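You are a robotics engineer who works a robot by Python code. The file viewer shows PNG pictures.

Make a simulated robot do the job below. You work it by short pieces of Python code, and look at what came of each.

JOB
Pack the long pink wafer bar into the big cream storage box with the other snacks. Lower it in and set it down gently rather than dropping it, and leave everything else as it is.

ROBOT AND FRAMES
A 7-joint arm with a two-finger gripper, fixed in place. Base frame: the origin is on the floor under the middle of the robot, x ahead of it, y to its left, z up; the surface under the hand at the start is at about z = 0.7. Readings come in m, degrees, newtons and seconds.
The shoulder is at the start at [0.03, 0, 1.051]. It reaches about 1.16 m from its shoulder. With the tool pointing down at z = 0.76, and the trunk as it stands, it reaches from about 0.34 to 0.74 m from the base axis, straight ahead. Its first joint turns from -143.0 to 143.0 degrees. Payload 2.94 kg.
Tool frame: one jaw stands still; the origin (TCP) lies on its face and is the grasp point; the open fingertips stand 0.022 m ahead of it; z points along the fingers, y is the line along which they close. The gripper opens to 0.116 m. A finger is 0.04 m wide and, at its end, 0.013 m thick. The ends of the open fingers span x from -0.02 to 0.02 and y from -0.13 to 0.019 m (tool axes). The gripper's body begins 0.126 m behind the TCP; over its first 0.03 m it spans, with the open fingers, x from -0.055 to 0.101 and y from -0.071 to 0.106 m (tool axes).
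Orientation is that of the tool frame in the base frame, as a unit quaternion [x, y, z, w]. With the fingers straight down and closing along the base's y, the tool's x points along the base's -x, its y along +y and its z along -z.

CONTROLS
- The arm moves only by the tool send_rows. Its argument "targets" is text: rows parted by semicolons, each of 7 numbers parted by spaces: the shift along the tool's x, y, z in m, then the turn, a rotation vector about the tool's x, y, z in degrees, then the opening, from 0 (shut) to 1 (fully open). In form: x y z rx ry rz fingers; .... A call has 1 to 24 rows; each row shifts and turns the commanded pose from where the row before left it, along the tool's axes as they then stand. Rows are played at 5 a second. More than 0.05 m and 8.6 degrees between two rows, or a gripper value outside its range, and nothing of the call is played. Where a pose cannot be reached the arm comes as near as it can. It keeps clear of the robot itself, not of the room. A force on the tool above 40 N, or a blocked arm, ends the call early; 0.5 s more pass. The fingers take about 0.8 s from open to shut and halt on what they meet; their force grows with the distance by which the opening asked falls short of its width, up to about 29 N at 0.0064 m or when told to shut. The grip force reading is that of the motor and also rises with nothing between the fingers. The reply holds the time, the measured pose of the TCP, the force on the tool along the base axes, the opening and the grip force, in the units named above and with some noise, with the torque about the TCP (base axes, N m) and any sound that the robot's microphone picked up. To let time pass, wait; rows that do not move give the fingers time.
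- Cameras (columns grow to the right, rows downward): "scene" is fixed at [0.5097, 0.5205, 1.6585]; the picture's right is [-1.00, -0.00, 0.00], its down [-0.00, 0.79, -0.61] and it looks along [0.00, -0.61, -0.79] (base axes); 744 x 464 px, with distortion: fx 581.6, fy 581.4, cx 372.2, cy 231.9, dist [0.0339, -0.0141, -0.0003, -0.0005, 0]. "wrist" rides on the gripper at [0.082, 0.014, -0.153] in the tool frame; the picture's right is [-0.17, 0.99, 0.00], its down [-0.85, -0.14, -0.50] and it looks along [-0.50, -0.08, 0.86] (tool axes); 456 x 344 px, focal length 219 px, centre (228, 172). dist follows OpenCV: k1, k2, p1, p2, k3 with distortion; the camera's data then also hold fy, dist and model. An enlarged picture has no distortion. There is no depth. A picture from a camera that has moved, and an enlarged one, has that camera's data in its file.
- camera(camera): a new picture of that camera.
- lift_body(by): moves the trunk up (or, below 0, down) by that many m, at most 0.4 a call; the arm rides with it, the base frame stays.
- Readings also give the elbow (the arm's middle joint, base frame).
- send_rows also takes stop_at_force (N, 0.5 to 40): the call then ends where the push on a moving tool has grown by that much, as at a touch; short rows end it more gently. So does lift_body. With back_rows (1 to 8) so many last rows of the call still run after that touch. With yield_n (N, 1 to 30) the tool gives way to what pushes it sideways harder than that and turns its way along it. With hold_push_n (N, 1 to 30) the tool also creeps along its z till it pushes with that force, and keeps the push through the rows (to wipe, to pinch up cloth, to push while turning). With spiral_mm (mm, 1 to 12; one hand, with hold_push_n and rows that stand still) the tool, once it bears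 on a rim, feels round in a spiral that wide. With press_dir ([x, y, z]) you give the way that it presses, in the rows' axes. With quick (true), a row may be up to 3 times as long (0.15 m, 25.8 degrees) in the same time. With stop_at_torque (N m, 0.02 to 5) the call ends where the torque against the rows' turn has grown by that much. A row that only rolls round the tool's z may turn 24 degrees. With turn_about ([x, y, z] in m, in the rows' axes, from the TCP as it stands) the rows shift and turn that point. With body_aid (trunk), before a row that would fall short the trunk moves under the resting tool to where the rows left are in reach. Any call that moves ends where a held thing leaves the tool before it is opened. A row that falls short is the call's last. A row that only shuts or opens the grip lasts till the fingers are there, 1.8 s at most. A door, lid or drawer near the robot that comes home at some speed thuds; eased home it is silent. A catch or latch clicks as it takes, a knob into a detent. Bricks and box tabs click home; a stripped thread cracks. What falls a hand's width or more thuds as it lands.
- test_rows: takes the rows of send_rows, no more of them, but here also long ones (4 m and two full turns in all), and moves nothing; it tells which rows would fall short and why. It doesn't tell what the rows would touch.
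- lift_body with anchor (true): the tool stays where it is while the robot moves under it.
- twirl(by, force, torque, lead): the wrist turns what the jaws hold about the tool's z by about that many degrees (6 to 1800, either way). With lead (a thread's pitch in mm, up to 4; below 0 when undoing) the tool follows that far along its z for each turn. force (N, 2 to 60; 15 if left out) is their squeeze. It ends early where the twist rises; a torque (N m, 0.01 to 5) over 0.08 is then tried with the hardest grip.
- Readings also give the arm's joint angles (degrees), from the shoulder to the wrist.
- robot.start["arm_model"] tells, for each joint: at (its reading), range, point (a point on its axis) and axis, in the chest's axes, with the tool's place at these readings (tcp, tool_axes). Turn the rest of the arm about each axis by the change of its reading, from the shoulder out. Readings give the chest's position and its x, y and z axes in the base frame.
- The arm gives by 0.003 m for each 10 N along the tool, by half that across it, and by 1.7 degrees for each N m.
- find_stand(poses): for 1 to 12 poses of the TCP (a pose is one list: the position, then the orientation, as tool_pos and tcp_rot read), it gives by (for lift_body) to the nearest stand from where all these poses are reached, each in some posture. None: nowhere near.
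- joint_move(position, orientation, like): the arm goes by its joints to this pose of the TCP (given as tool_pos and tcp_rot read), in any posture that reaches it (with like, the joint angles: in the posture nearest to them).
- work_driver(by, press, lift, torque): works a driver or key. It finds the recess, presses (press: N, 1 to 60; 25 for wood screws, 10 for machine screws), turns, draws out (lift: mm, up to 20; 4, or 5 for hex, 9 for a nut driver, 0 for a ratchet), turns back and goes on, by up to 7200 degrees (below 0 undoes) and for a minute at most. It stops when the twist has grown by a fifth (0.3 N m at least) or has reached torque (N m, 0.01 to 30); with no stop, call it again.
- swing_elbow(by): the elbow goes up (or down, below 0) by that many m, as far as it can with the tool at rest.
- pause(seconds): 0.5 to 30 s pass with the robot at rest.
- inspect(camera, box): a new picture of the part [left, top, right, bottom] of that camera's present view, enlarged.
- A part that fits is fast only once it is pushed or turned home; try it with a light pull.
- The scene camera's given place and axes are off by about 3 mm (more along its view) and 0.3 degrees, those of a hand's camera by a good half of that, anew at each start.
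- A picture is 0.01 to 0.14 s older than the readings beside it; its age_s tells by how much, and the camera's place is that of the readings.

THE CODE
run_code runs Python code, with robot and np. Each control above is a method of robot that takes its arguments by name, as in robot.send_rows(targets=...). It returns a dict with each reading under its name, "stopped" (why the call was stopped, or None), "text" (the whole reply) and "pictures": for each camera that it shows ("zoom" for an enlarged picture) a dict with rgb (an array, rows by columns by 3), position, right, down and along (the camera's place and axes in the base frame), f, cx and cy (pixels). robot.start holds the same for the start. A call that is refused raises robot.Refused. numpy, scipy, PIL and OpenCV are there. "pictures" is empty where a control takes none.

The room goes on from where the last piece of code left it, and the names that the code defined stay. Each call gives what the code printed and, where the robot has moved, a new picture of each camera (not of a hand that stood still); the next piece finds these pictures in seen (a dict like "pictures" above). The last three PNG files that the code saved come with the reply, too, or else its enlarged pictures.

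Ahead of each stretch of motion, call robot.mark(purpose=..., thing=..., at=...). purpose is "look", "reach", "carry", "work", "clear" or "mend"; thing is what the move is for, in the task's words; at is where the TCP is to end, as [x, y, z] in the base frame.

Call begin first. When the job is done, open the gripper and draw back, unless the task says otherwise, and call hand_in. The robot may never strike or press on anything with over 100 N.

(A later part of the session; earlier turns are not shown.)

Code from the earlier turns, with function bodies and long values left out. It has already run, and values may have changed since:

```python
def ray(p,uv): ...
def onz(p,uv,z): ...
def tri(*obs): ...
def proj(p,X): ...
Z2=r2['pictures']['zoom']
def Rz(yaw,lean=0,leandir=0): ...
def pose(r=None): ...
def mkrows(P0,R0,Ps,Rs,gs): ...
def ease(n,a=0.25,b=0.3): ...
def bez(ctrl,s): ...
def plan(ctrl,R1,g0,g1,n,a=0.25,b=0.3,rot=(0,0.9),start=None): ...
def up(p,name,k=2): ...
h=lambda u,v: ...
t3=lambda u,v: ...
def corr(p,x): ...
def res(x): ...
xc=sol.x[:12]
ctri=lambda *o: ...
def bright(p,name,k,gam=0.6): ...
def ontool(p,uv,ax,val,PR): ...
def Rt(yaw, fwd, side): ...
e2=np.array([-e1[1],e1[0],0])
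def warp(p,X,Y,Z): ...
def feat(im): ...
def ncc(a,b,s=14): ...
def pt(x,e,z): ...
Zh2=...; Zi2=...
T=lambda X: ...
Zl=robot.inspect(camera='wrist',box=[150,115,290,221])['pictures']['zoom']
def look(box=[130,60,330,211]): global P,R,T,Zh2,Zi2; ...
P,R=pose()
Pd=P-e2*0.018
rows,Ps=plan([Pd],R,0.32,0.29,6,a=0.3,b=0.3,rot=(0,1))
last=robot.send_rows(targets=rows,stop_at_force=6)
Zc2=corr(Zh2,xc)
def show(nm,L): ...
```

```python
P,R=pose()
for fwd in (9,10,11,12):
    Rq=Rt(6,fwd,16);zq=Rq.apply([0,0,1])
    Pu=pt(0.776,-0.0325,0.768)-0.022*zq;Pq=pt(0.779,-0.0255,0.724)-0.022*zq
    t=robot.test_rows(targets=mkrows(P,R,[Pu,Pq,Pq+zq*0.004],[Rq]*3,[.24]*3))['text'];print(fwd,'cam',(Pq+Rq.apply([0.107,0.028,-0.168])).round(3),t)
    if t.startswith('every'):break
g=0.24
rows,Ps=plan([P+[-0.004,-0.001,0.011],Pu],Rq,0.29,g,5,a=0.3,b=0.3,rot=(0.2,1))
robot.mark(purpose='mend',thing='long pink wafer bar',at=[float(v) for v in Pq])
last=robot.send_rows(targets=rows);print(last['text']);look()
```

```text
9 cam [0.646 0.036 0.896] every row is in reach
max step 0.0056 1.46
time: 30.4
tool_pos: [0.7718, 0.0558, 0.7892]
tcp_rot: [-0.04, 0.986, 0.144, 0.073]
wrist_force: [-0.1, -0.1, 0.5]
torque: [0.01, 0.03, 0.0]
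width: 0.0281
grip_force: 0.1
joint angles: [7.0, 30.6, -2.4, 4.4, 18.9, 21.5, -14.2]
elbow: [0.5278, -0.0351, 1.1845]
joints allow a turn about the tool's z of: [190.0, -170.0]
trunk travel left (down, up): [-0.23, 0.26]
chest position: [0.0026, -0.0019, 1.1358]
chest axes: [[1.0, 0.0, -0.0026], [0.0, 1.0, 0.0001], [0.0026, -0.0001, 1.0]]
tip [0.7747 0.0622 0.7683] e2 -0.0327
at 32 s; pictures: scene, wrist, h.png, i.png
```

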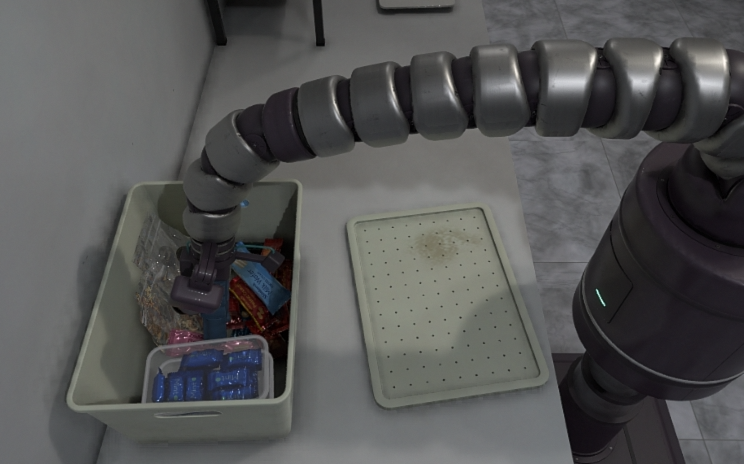

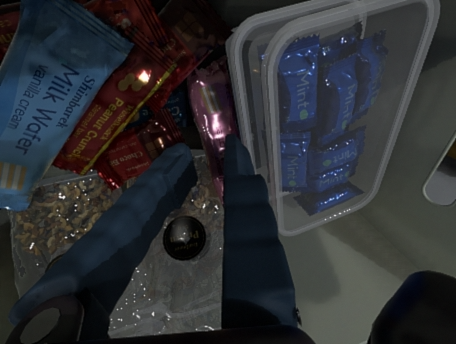

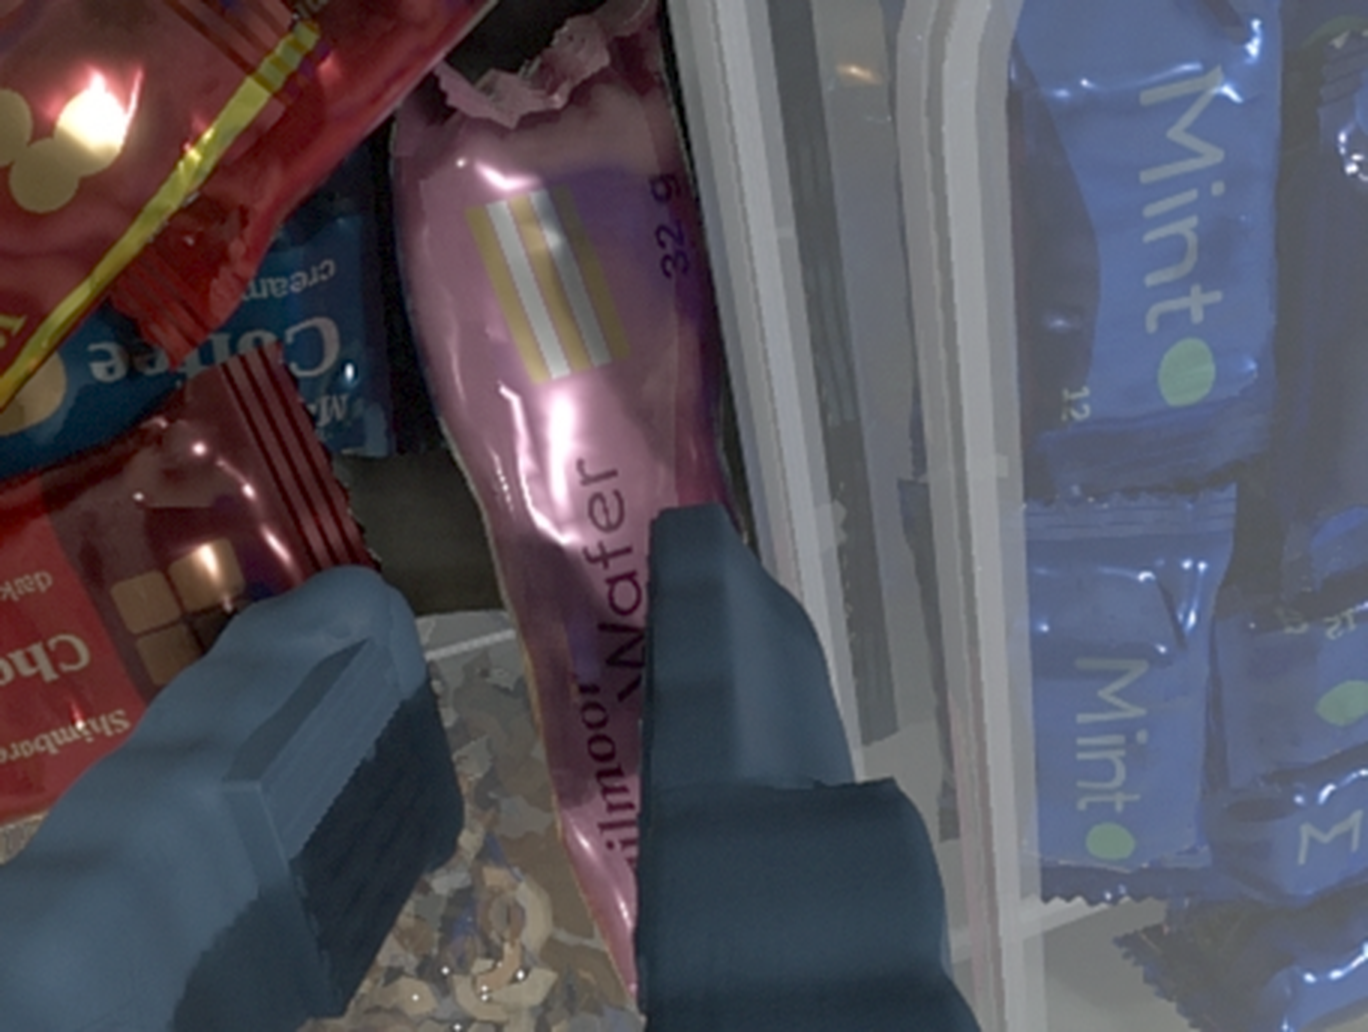

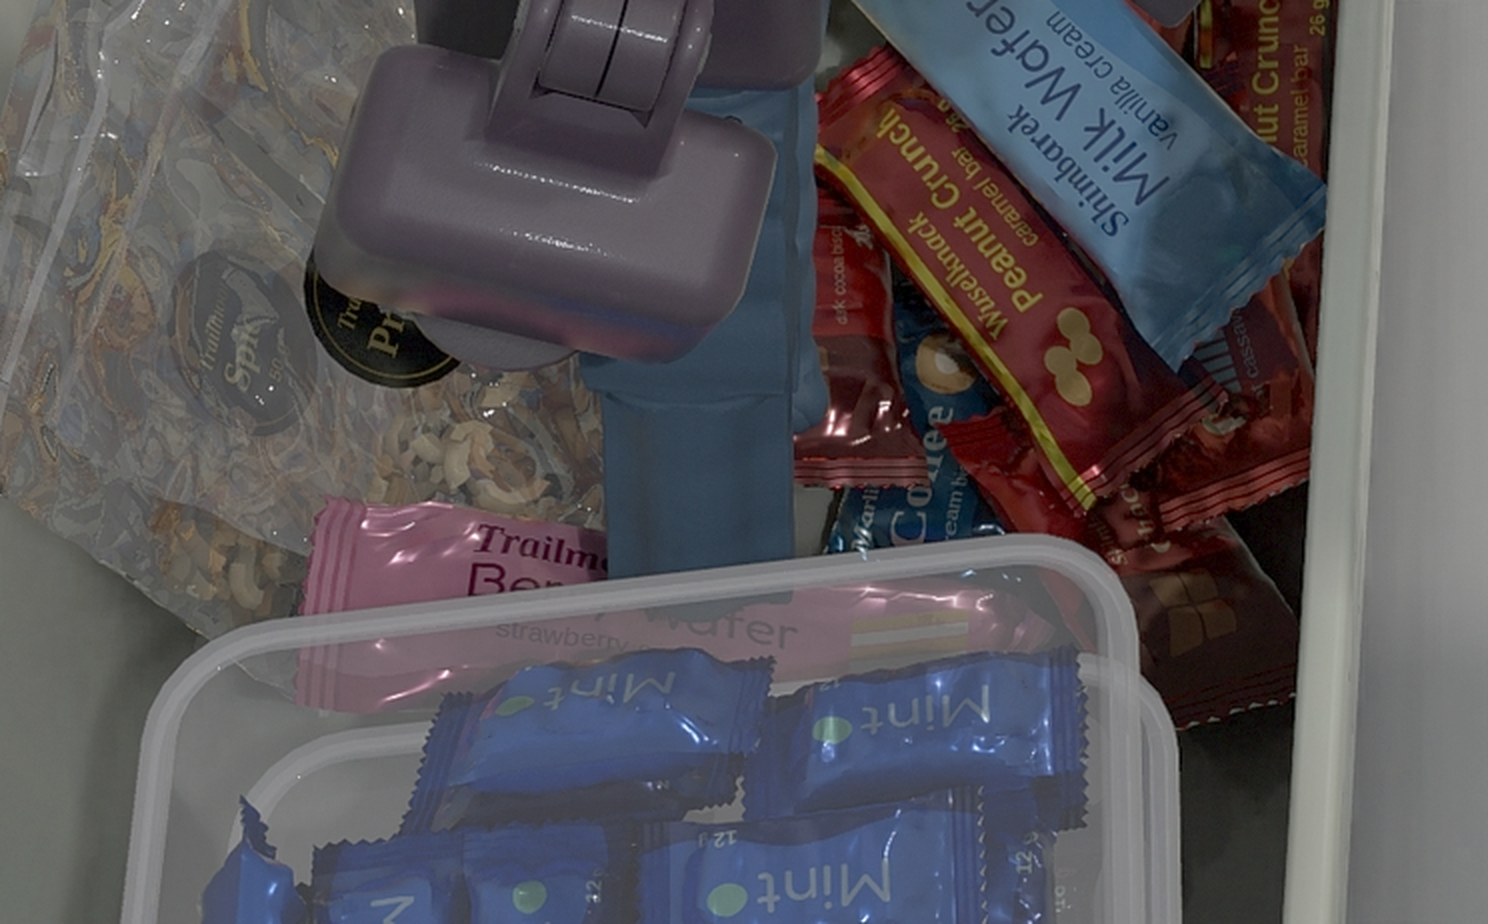

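```python
Zh3,Zi3=Zh2,Zi2
for nm,obs in dict(r=[(Zh2,t3(580,461)),(Zi2,h(797,631))],a=[(Zh2,t3(628,600)),(Zi2,h(716,622))],logo1=[(Zh2,t3(533,386)),(Zi2,h(851,617))],logo2=[(Zh2,t3(465,209)),(Zi2,h(966,611))],
 il=[(Zh2,t3(600,838)),(Zi2,h(557,535))],
 chocoC2=[(Zh2,t3(273,344)),(Zi2,h(928,486))]).items():
    X,e=ctri(*obs);print(nm,X,e,T(X),round(X@e2,4))
Zc2=corr(Zh2,xc)
show('+y edge',[((690,170),0.718),((720,380),0.72),((730,490),0.725)])
show('-y edge',[((440,420),0.722),((485,510),0.728),((510,610),0.735),((535,700),0.743),((560,820),0.755)])
show('rim',[((722,250),0.75),((763,500),0.75)])
show('choco edge',[((320,440),0.731),((380,565),0.737)])
Zp3=robot.inspect(camera='scene',box=[50,160,330,450])['pictures']['zoom']
bright({'rgb':np.hstack([Z2['rgb'][20:,110:500],Zp3['rgb'][20:,110:500]])},'cmp.png',2,0.7)
W7=robot.camera(camera='wrist')['pictures']['wrist'];bright(W7,'w7.png',3,0.6)
Zm=robot.inspect(camera='scene',box=[155,310,275,385])['pictures']['zoom'];bright(Zm,'m.png',2,0.7)
```

```text
r [0.7619 0.0611 0.7343] [0.0003, 0.0003] [ 0.018  -0.0092  0.0523] -0.0322
a [0.7774 0.0639 0.7457] [0.0013, 0.0013] [ 0.0008 -0.0049  0.0443] -0.0313
logo1 [0.7515 0.0562 0.731 ] [0.0007, 0.0007] [ 0.029  -0.0138  0.0526] -0.0358
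logo2 [0.7286 0.0514 0.7245] [0.0009, 0.0009] [ 0.0529 -0.0179  0.0543] -0.0378
il [0.8081 0.0525 0.7608] [0.0001, 0.0001] [-0.0312 -0.0147  0.0308] -0.0464
chocoC2 [0.7406 0.0232 0.7274] [0.0006, 0.0006] [ 0.0423 -0.0452  0.045 ] -0.0672
+y edge
   [0.7293 0.0847 0.718 ] e2 -0.0048 [0.0513 0.012  0.0702]
   [0.7601 0.0871 0.72  ] e2 -0.0062 [0.0205 0.0118 0.0731]
   [0.7761 0.0863 0.725 ] e2 -0.0089 [0.004  0.0108 0.0703]
-y edge
   [0.7572 0.0439 0.722 ] e2 -0.0487 [ 0.0255 -0.0286  0.0583]
   [0.7696 0.0475 0.728 ] e2 -0.0466 [ 0.0122 -0.0247  0.0553]
   [0.7829 0.048  0.735 ] e2 -0.0478 [-0.002  -0.0237  0.0506]
   [0.7941 0.0486 0.743 ] e2 -0.0486 [-0.0144 -0.022   0.0446]
   [0.8079 0.0479 0.755 ] e2 -0.0509 [-0.0299 -0.0207  0.0349]
rim
   [0.7295 0.0785 0.75  ] e2 -0.011 [0.0465 0.015  0.0381]
   [0.7649 0.0829 0.75  ] e2 -0.0109 [0.0114 0.0157 0.0441]
choco edge
   [0.7528 0.0264 0.731 ] e2 -0.0655 [ 0.0295 -0.0424  0.0441]
   [0.77   0.0305 0.737 ] e2 -0.0635 [ 0.0114 -0.0385  0.0419]
at 36 s; pictures: cmp.png, w7.png, m.png
```

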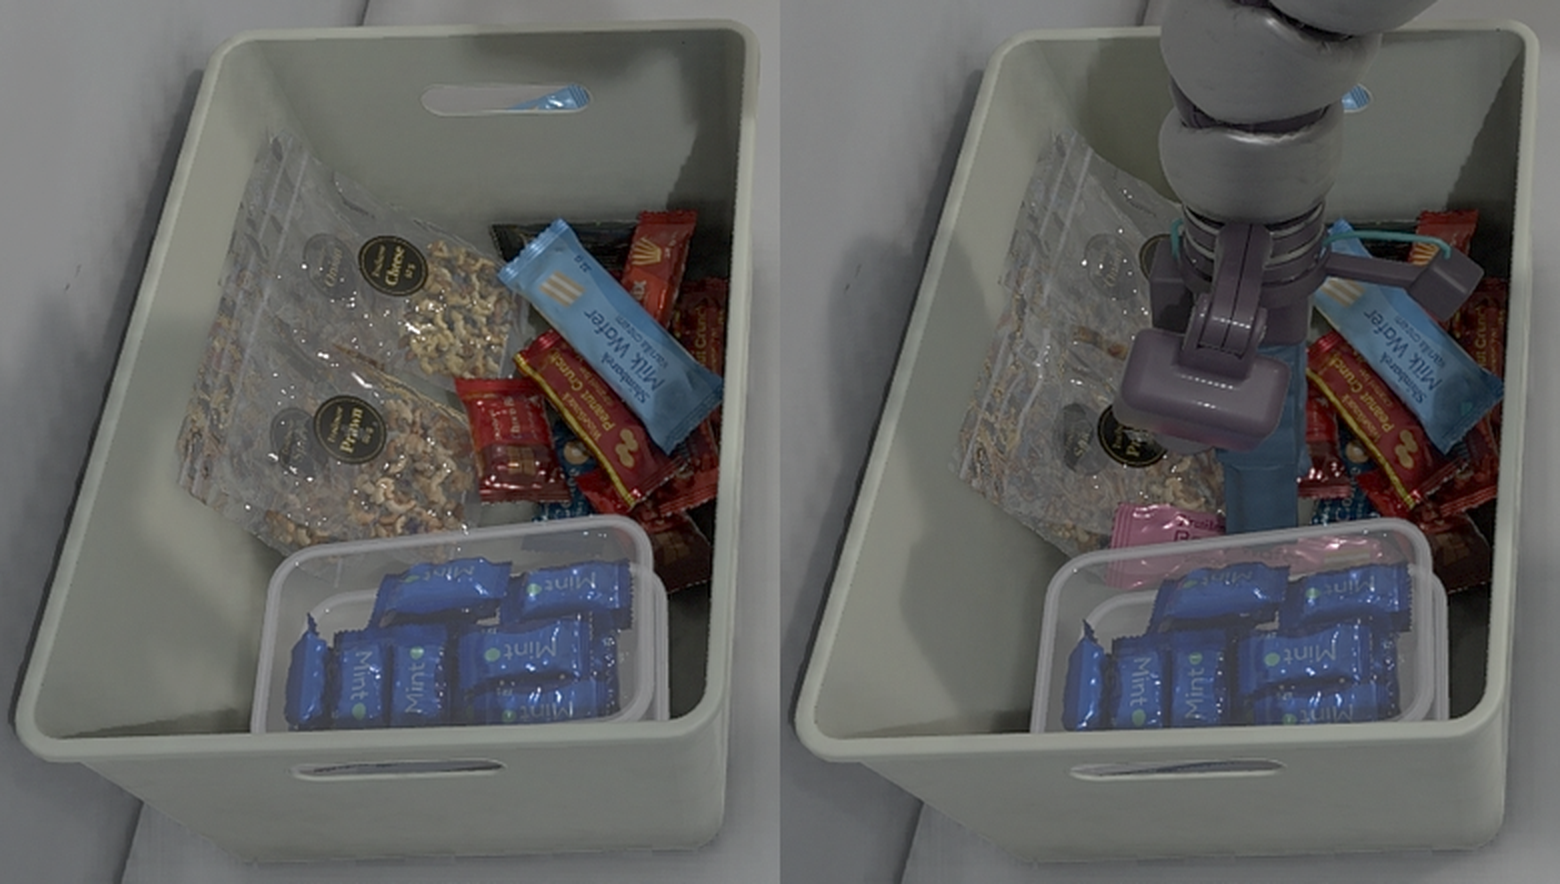

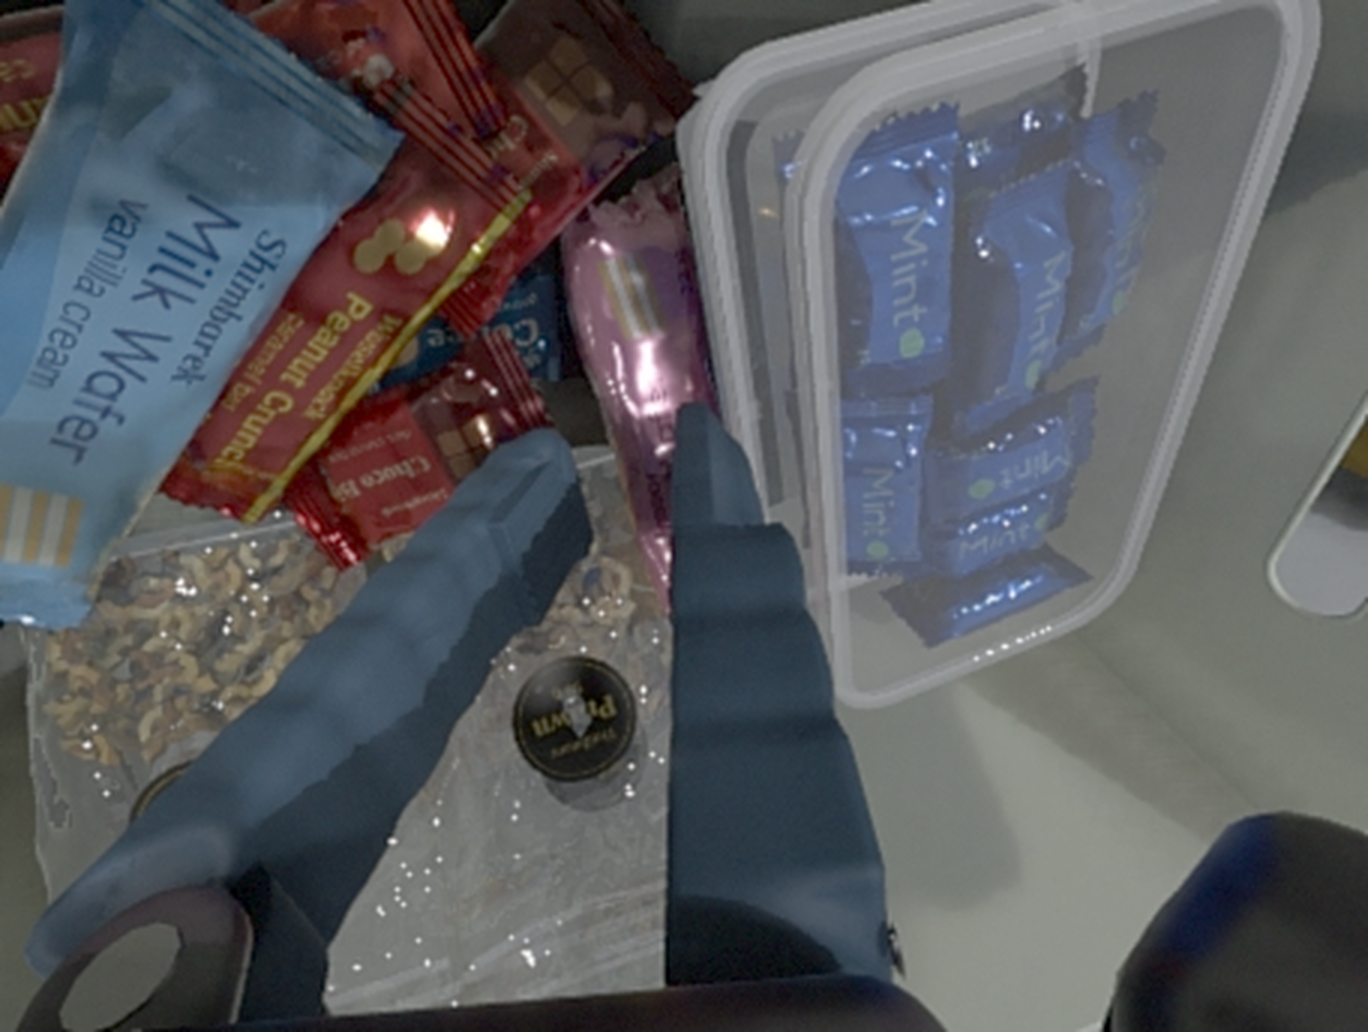

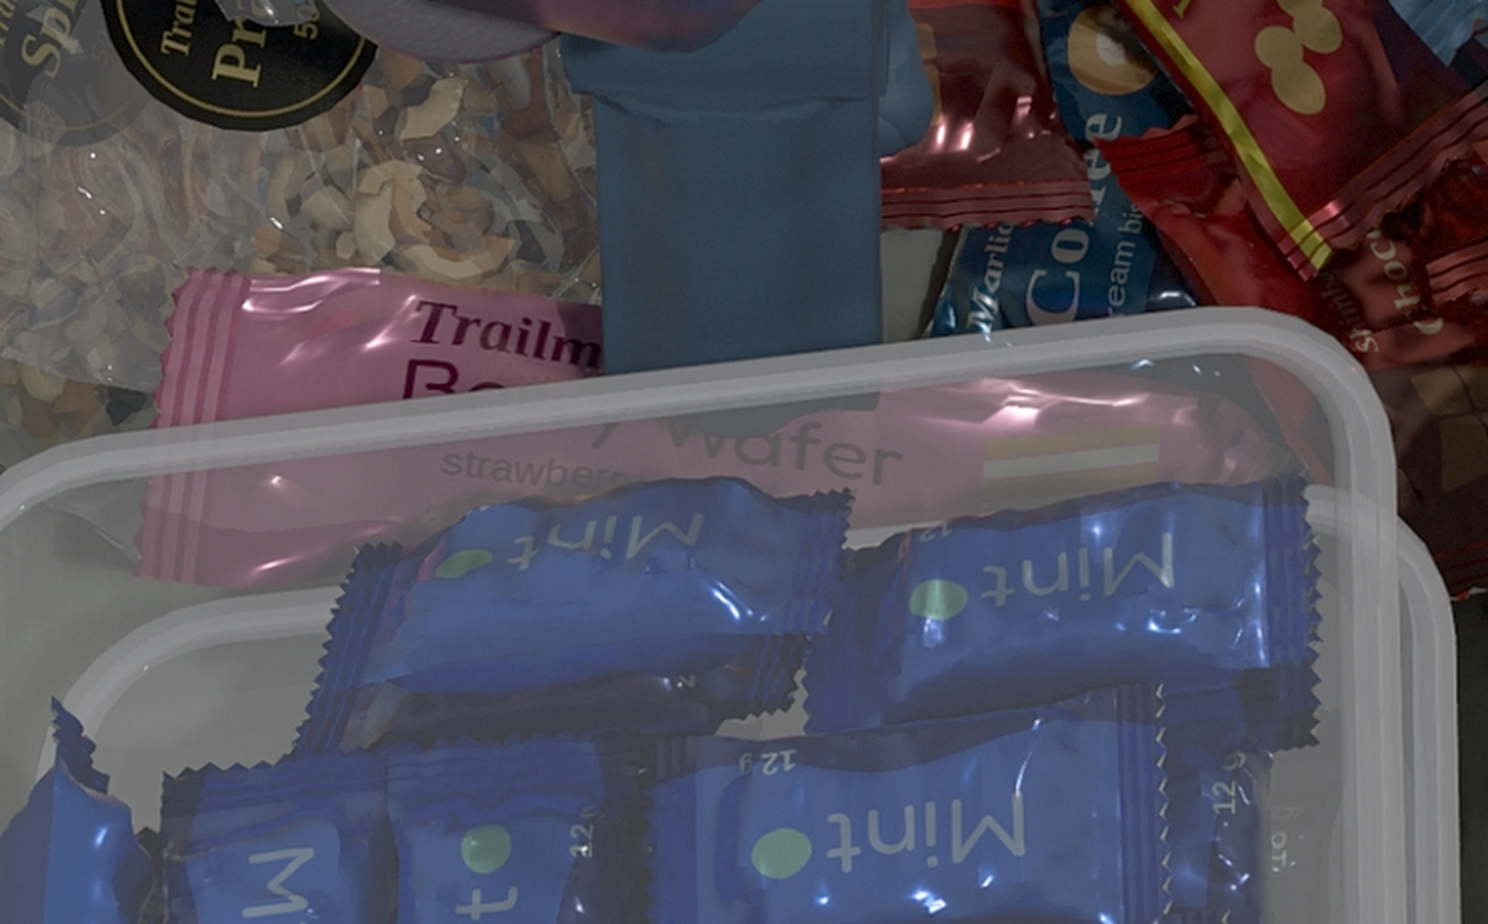

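```python
P,R=pose()
for fwd in (7.5,8,9):
    Rq=Rt(6,fwd,16);zq=Rq.apply([0,0,1])
    Pm=pt(0.773,-0.0295,0.75)-0.022*zq;Pq=pt(0.775,-0.025,0.722)-0.022*zq
    rows,Ps=plan([Pm,Pq],Rq,g,g,10,a=0.15,b=0.25,rot=(0,0.5))
    t=robot.test_rows(targets=rows+'; 0 -0.005 0.003 0 0 0 0.2')['text'];print(fwd,'cam',(Pq+Rq.apply([0.107,0.028,-0.168])).round(3),t)
    if t.startswith('every'):break
if t.startswith('every'):
    robot.mark(purpose='mend',thing='long pink wafer bar',at=[float(v) for v in Pq])
    last=robot.send_rows(targets=rows,stop_at_force=7);print(last['text']);look()
```

```text
max step 0.0058 0.45
7.5 cam [0.647 0.035 0.897] every row is in reach
time: 42.1
tool_pos: [0.7733, 0.0616, 0.7424]
tcp_rot: [-0.043, 0.987, 0.141, 0.057]
wrist_force: [0.2, 0.1, 1.1]
torque: [0.0, -0.03, 0.0]
width: 0.0281
grip_force: 0.1
joint angles: [5.5, 34.8, -1.8, -0.6, 16.4, 24.4, -11.2]
elbow: [0.5307, -0.0296, 1.1222]
joints allow a turn about the tool's z of: [180.0, -160.0]
trunk travel left (down, up): [-0.23, 0.26]
chest position: [0.0025, -0.0018, 1.1358]
chest axes: [[1.0, 0.0, -0.0025], [0.0, 1.0, 0.0001], [0.0025, -0.0001, 1.0]]
tip [0.7755 0.0678 0.7214] e2 -0.0272
at 44 s; pictures: scene, wrist, h.png, i.png
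```

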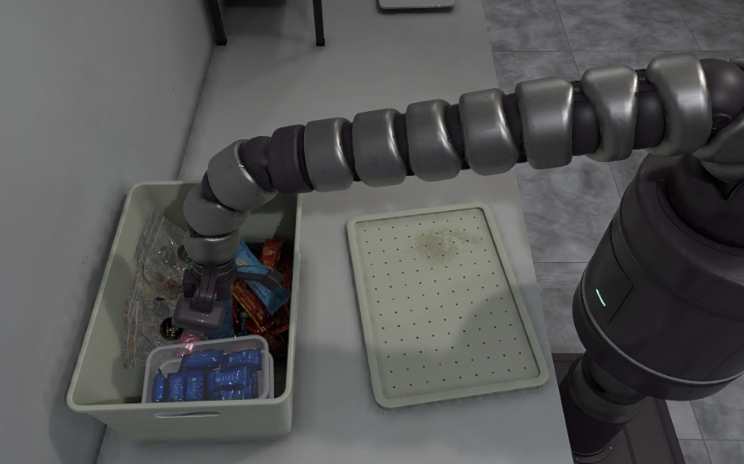

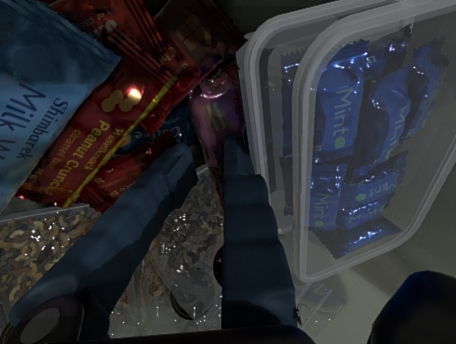

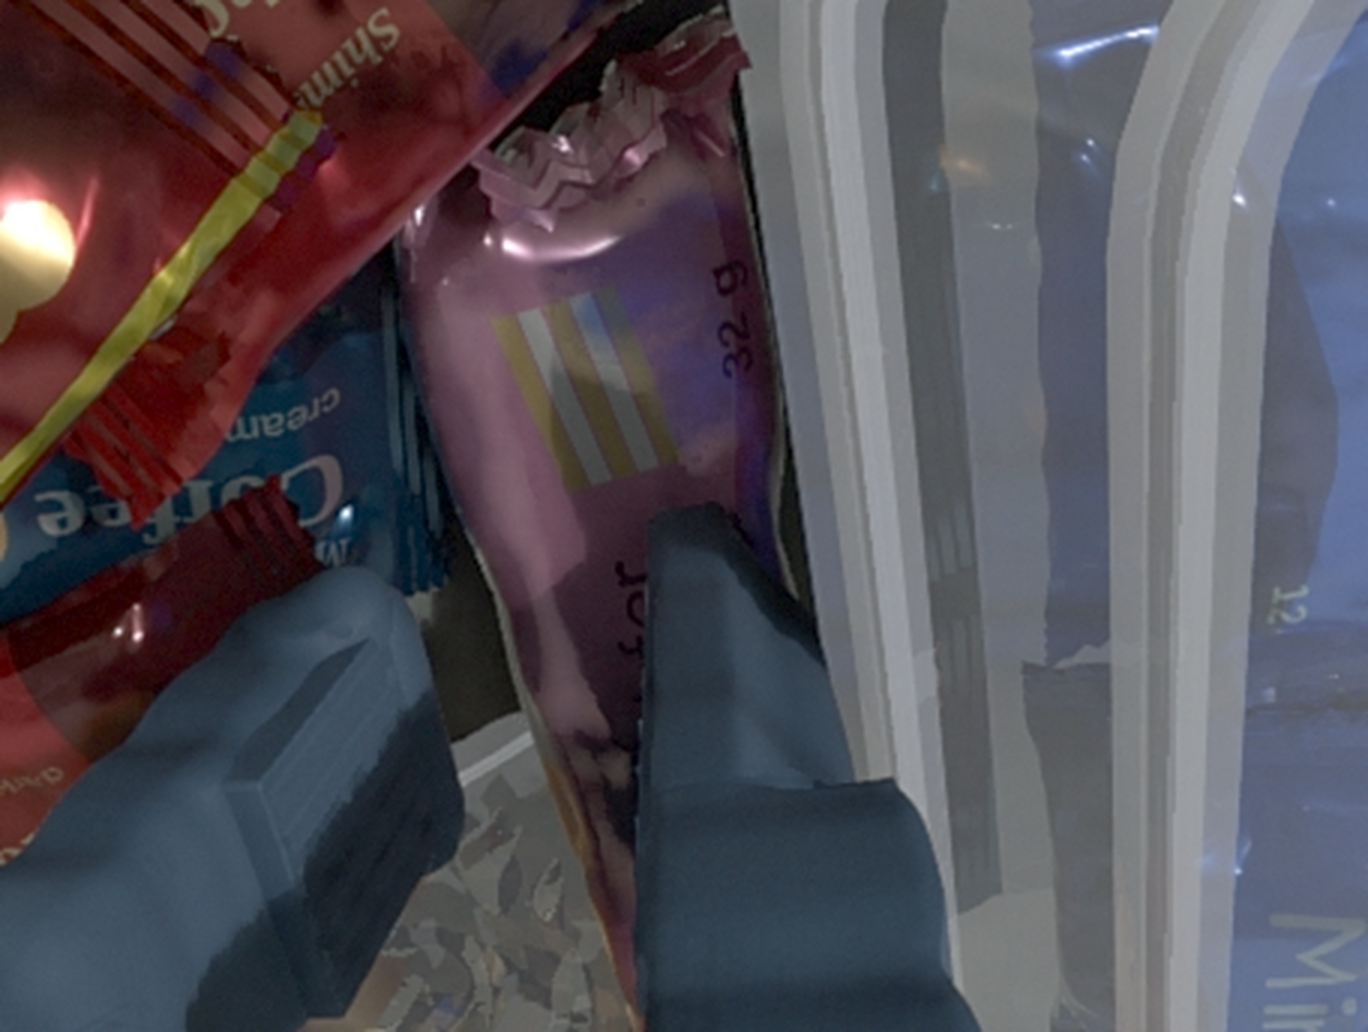

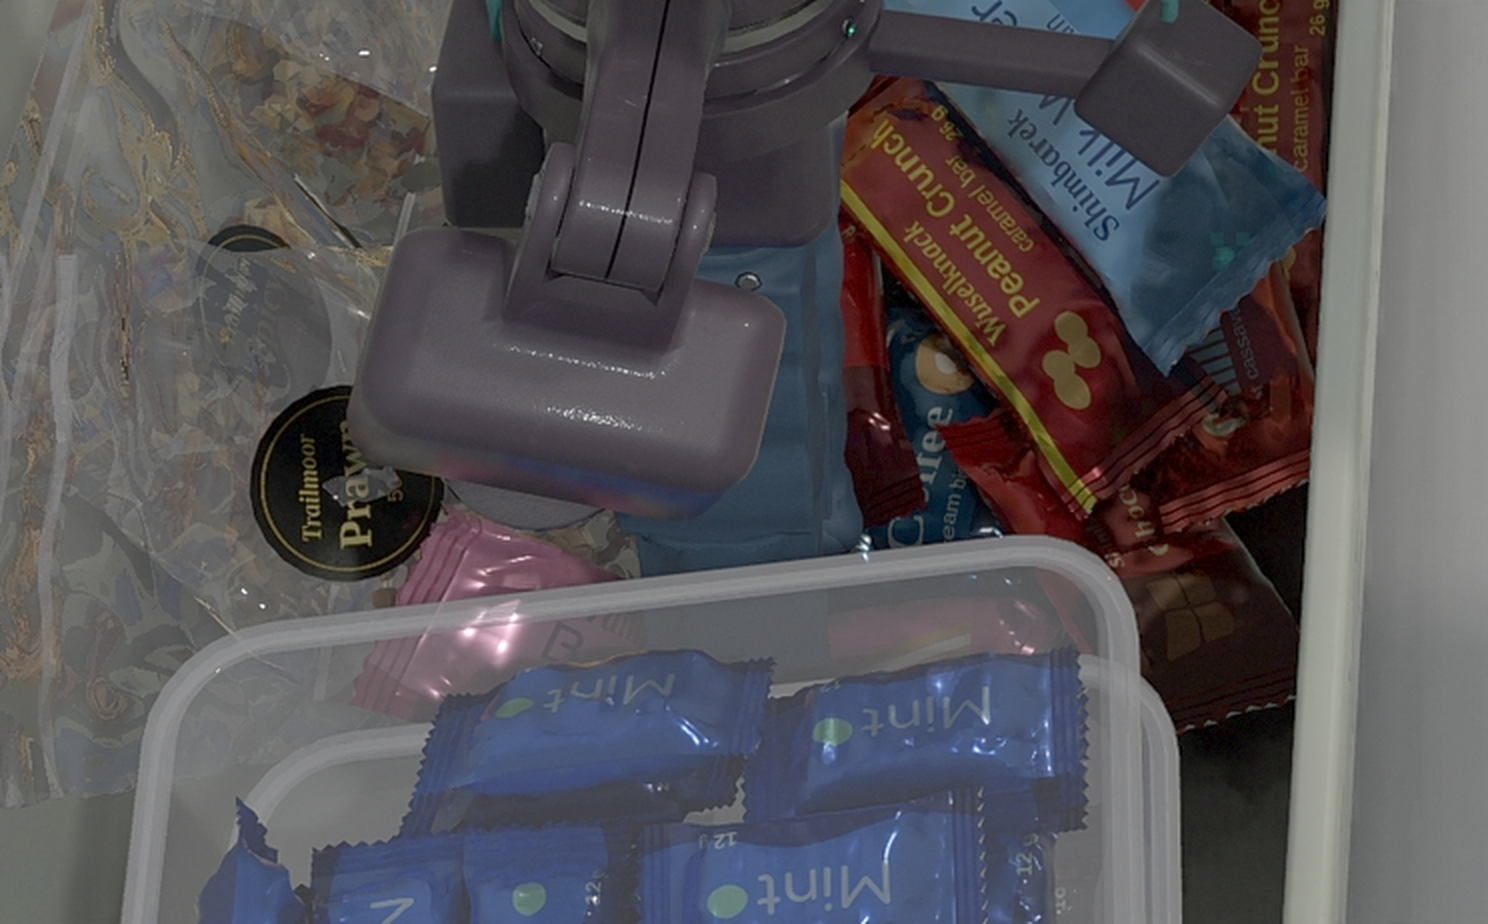

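```python
P,R=pose()
for fwd in (7.5,8,8.5):
    Rq=Rt(6,fwd,12);zq=Rq.apply([0,0,1])
    Pq=pt(0.7755,-0.028,0.7135)-0.022*zq
    rows,Ps=plan([Pq],Rq,g,0.2,4,a=0.25,b=0.3,rot=(0,1))
    t=robot.test_rows(targets=rows)['text'];print(fwd,'cam',(Pq+Rq.apply([0.107,0.028,-0.168])).round(3),t)
    if t.startswith('every'):break
if t.startswith('every'):
    robot.mark(purpose='mend',thing='long pink wafer bar',at=[float(v) for v in Pq])
    last=robot.send_rows(targets=rows,stop_at_force=7);print(last['text'])
    last=robot.send_rows(targets='; '.join('0 0 0 0 0 0 %.2f'%v for v in (0.14,0.08,0.0)));print(last['text']);look()
```

```text
max step 0.0026 1.33
7.5 cam [0.646 0.045 0.89 ] every row is in reach
time: 48.2
tool_pos: [0.7735, 0.0623, 0.737]
tcp_rot: [-0.047, 0.991, 0.109, 0.059]
wrist_force: [-0.3, 0.1, 1.6]
torque: [0.0, 0.01, -0.04]
width: 0.0221
grip_force: 0.4
joint angles: [3.5, 34.4, -1.7, 0.2, 12.8, 23.5, -9.4]
elbow: [0.5306, -0.0154, 1.126]
joints allow a turn about the tool's z of: [180.0, -170.0]
trunk travel left (down, up): [-0.23, 0.26]
chest position: [0.0025, -0.0018, 1.1358]
chest axes: [[1.0, 0.0, -0.0025], [0.0, 1.0, 0.0], [0.0025, 0.0, 1.0]]
time: 54.3
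tool_pos: [0.773, 0.0624, 0.7368]
tcp_rot: [-0.046, 0.991, 0.109, 0.062]
wrist_force: [-0.2, 0.4, 0.6]
mean force: [0.07, 0.3, 1.17]
torque: [-0.01, 0.02, -0.01]
width: 0.0
grip_force: 11.0
joint angles: [3.8, 34.0, -1.8, 0.9, 13.0, 22.8, -9.8]
elbow: [0.5321, -0.0142, 1.1265]
joints allow a turn about the tool's z of: [180.0, -170.0]
trunk travel left (down, up): [-0.23, 0.26]
chest position: [0.0025, -0.0017, 1.1358]
chest axes: [[1.0, 0.0, -0.0026], [0.0, 1.0, 0.0], [0.0026, 0.0, 1.0]]
tip [0.7755 0.0673 0.7155] e2 -0.0277
at 56 s; pictures: scene, wrist, h.png, i.png
```

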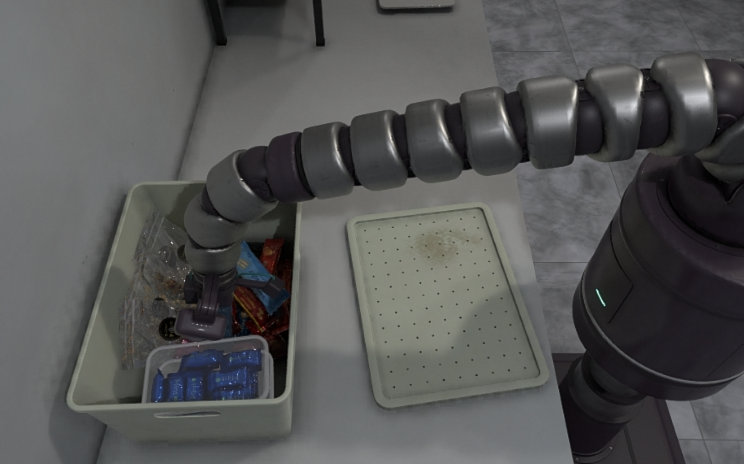

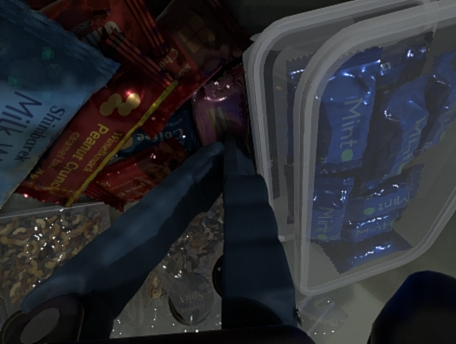

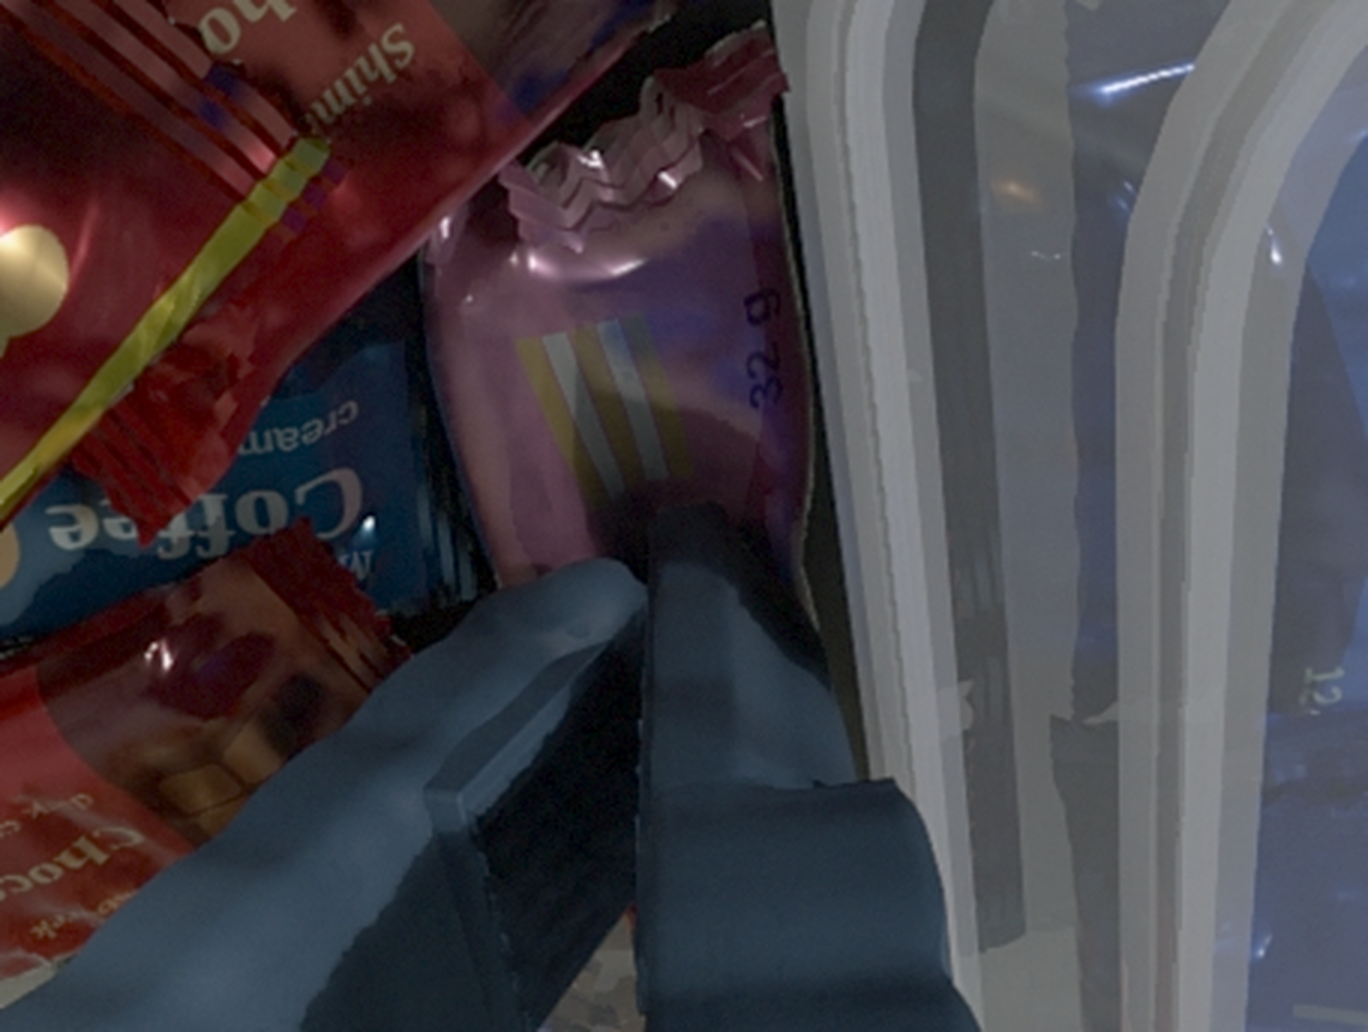

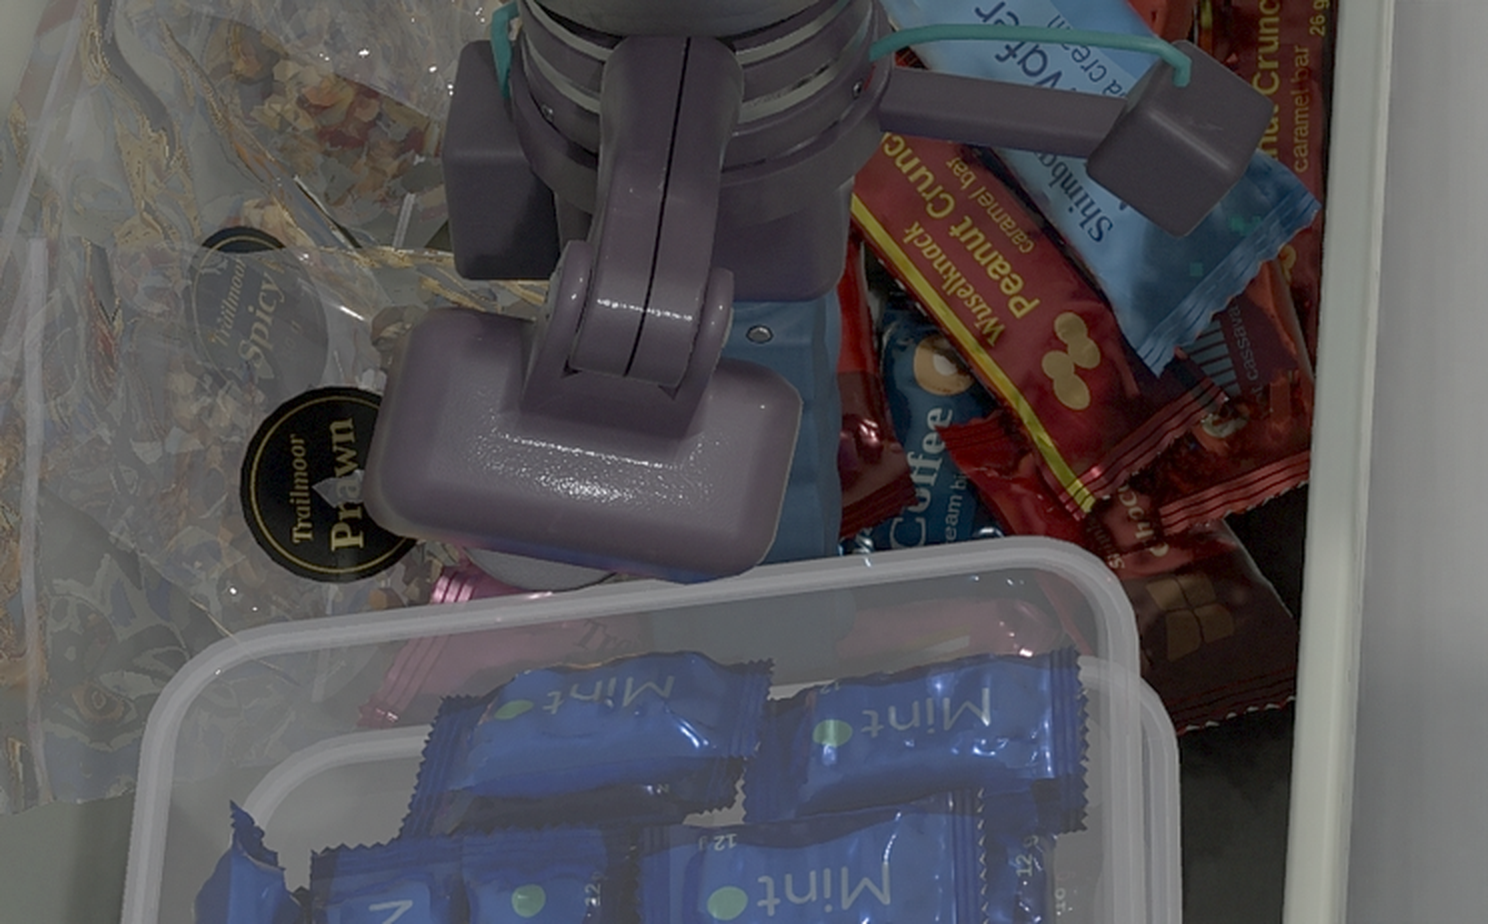

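```python
P,R=pose()
Pd=P-e2*0.02+[-0.002,0,-0.002]
rows,Ps=plan([Pd],R,0,0,6,a=0.3,b=0.3,rot=(0,1))
t=robot.test_rows(targets=rows)['text'];print(t)
if t.startswith('every'):
    robot.mark(purpose='mend',thing='long pink wafer bar',at=[float(v) for v in Pd])
    last=robot.send_rows(targets=rows,stop_at_force=7);print(last['text']);look()
```

```text
max step 0.0047 0.0
every row is in reach
time: 60.7
tool_pos: [0.7734, 0.0432, 0.7342]
tcp_rot: [-0.046, 0.991, 0.11, 0.061]
wrist_force: [-0.1, 1.4, 0.9]
torque: [0.04, 0.01, -0.01]
width: 0.0
grip_force: 23.2
joint angles: [5.0, 34.4, -1.5, 0.2, 13.3, 23.4, -11.3]
elbow: [0.5287, -0.0249, 1.1246]
joints allow a turn about the tool's z of: [180.0, -160.0]
trunk travel left (down, up): [-0.23, 0.26]
chest position: [0.0025, -0.0017, 1.1358]
chest axes: [[1.0, 0.0, -0.0025], [0.0, 1.0, 0.0], [0.0025, 0.0, 1.0]]
tip [0.7758 0.0481 0.7129] e2 -0.0468
at 61 s; pictures: scene, wrist, h.png, i.png
```

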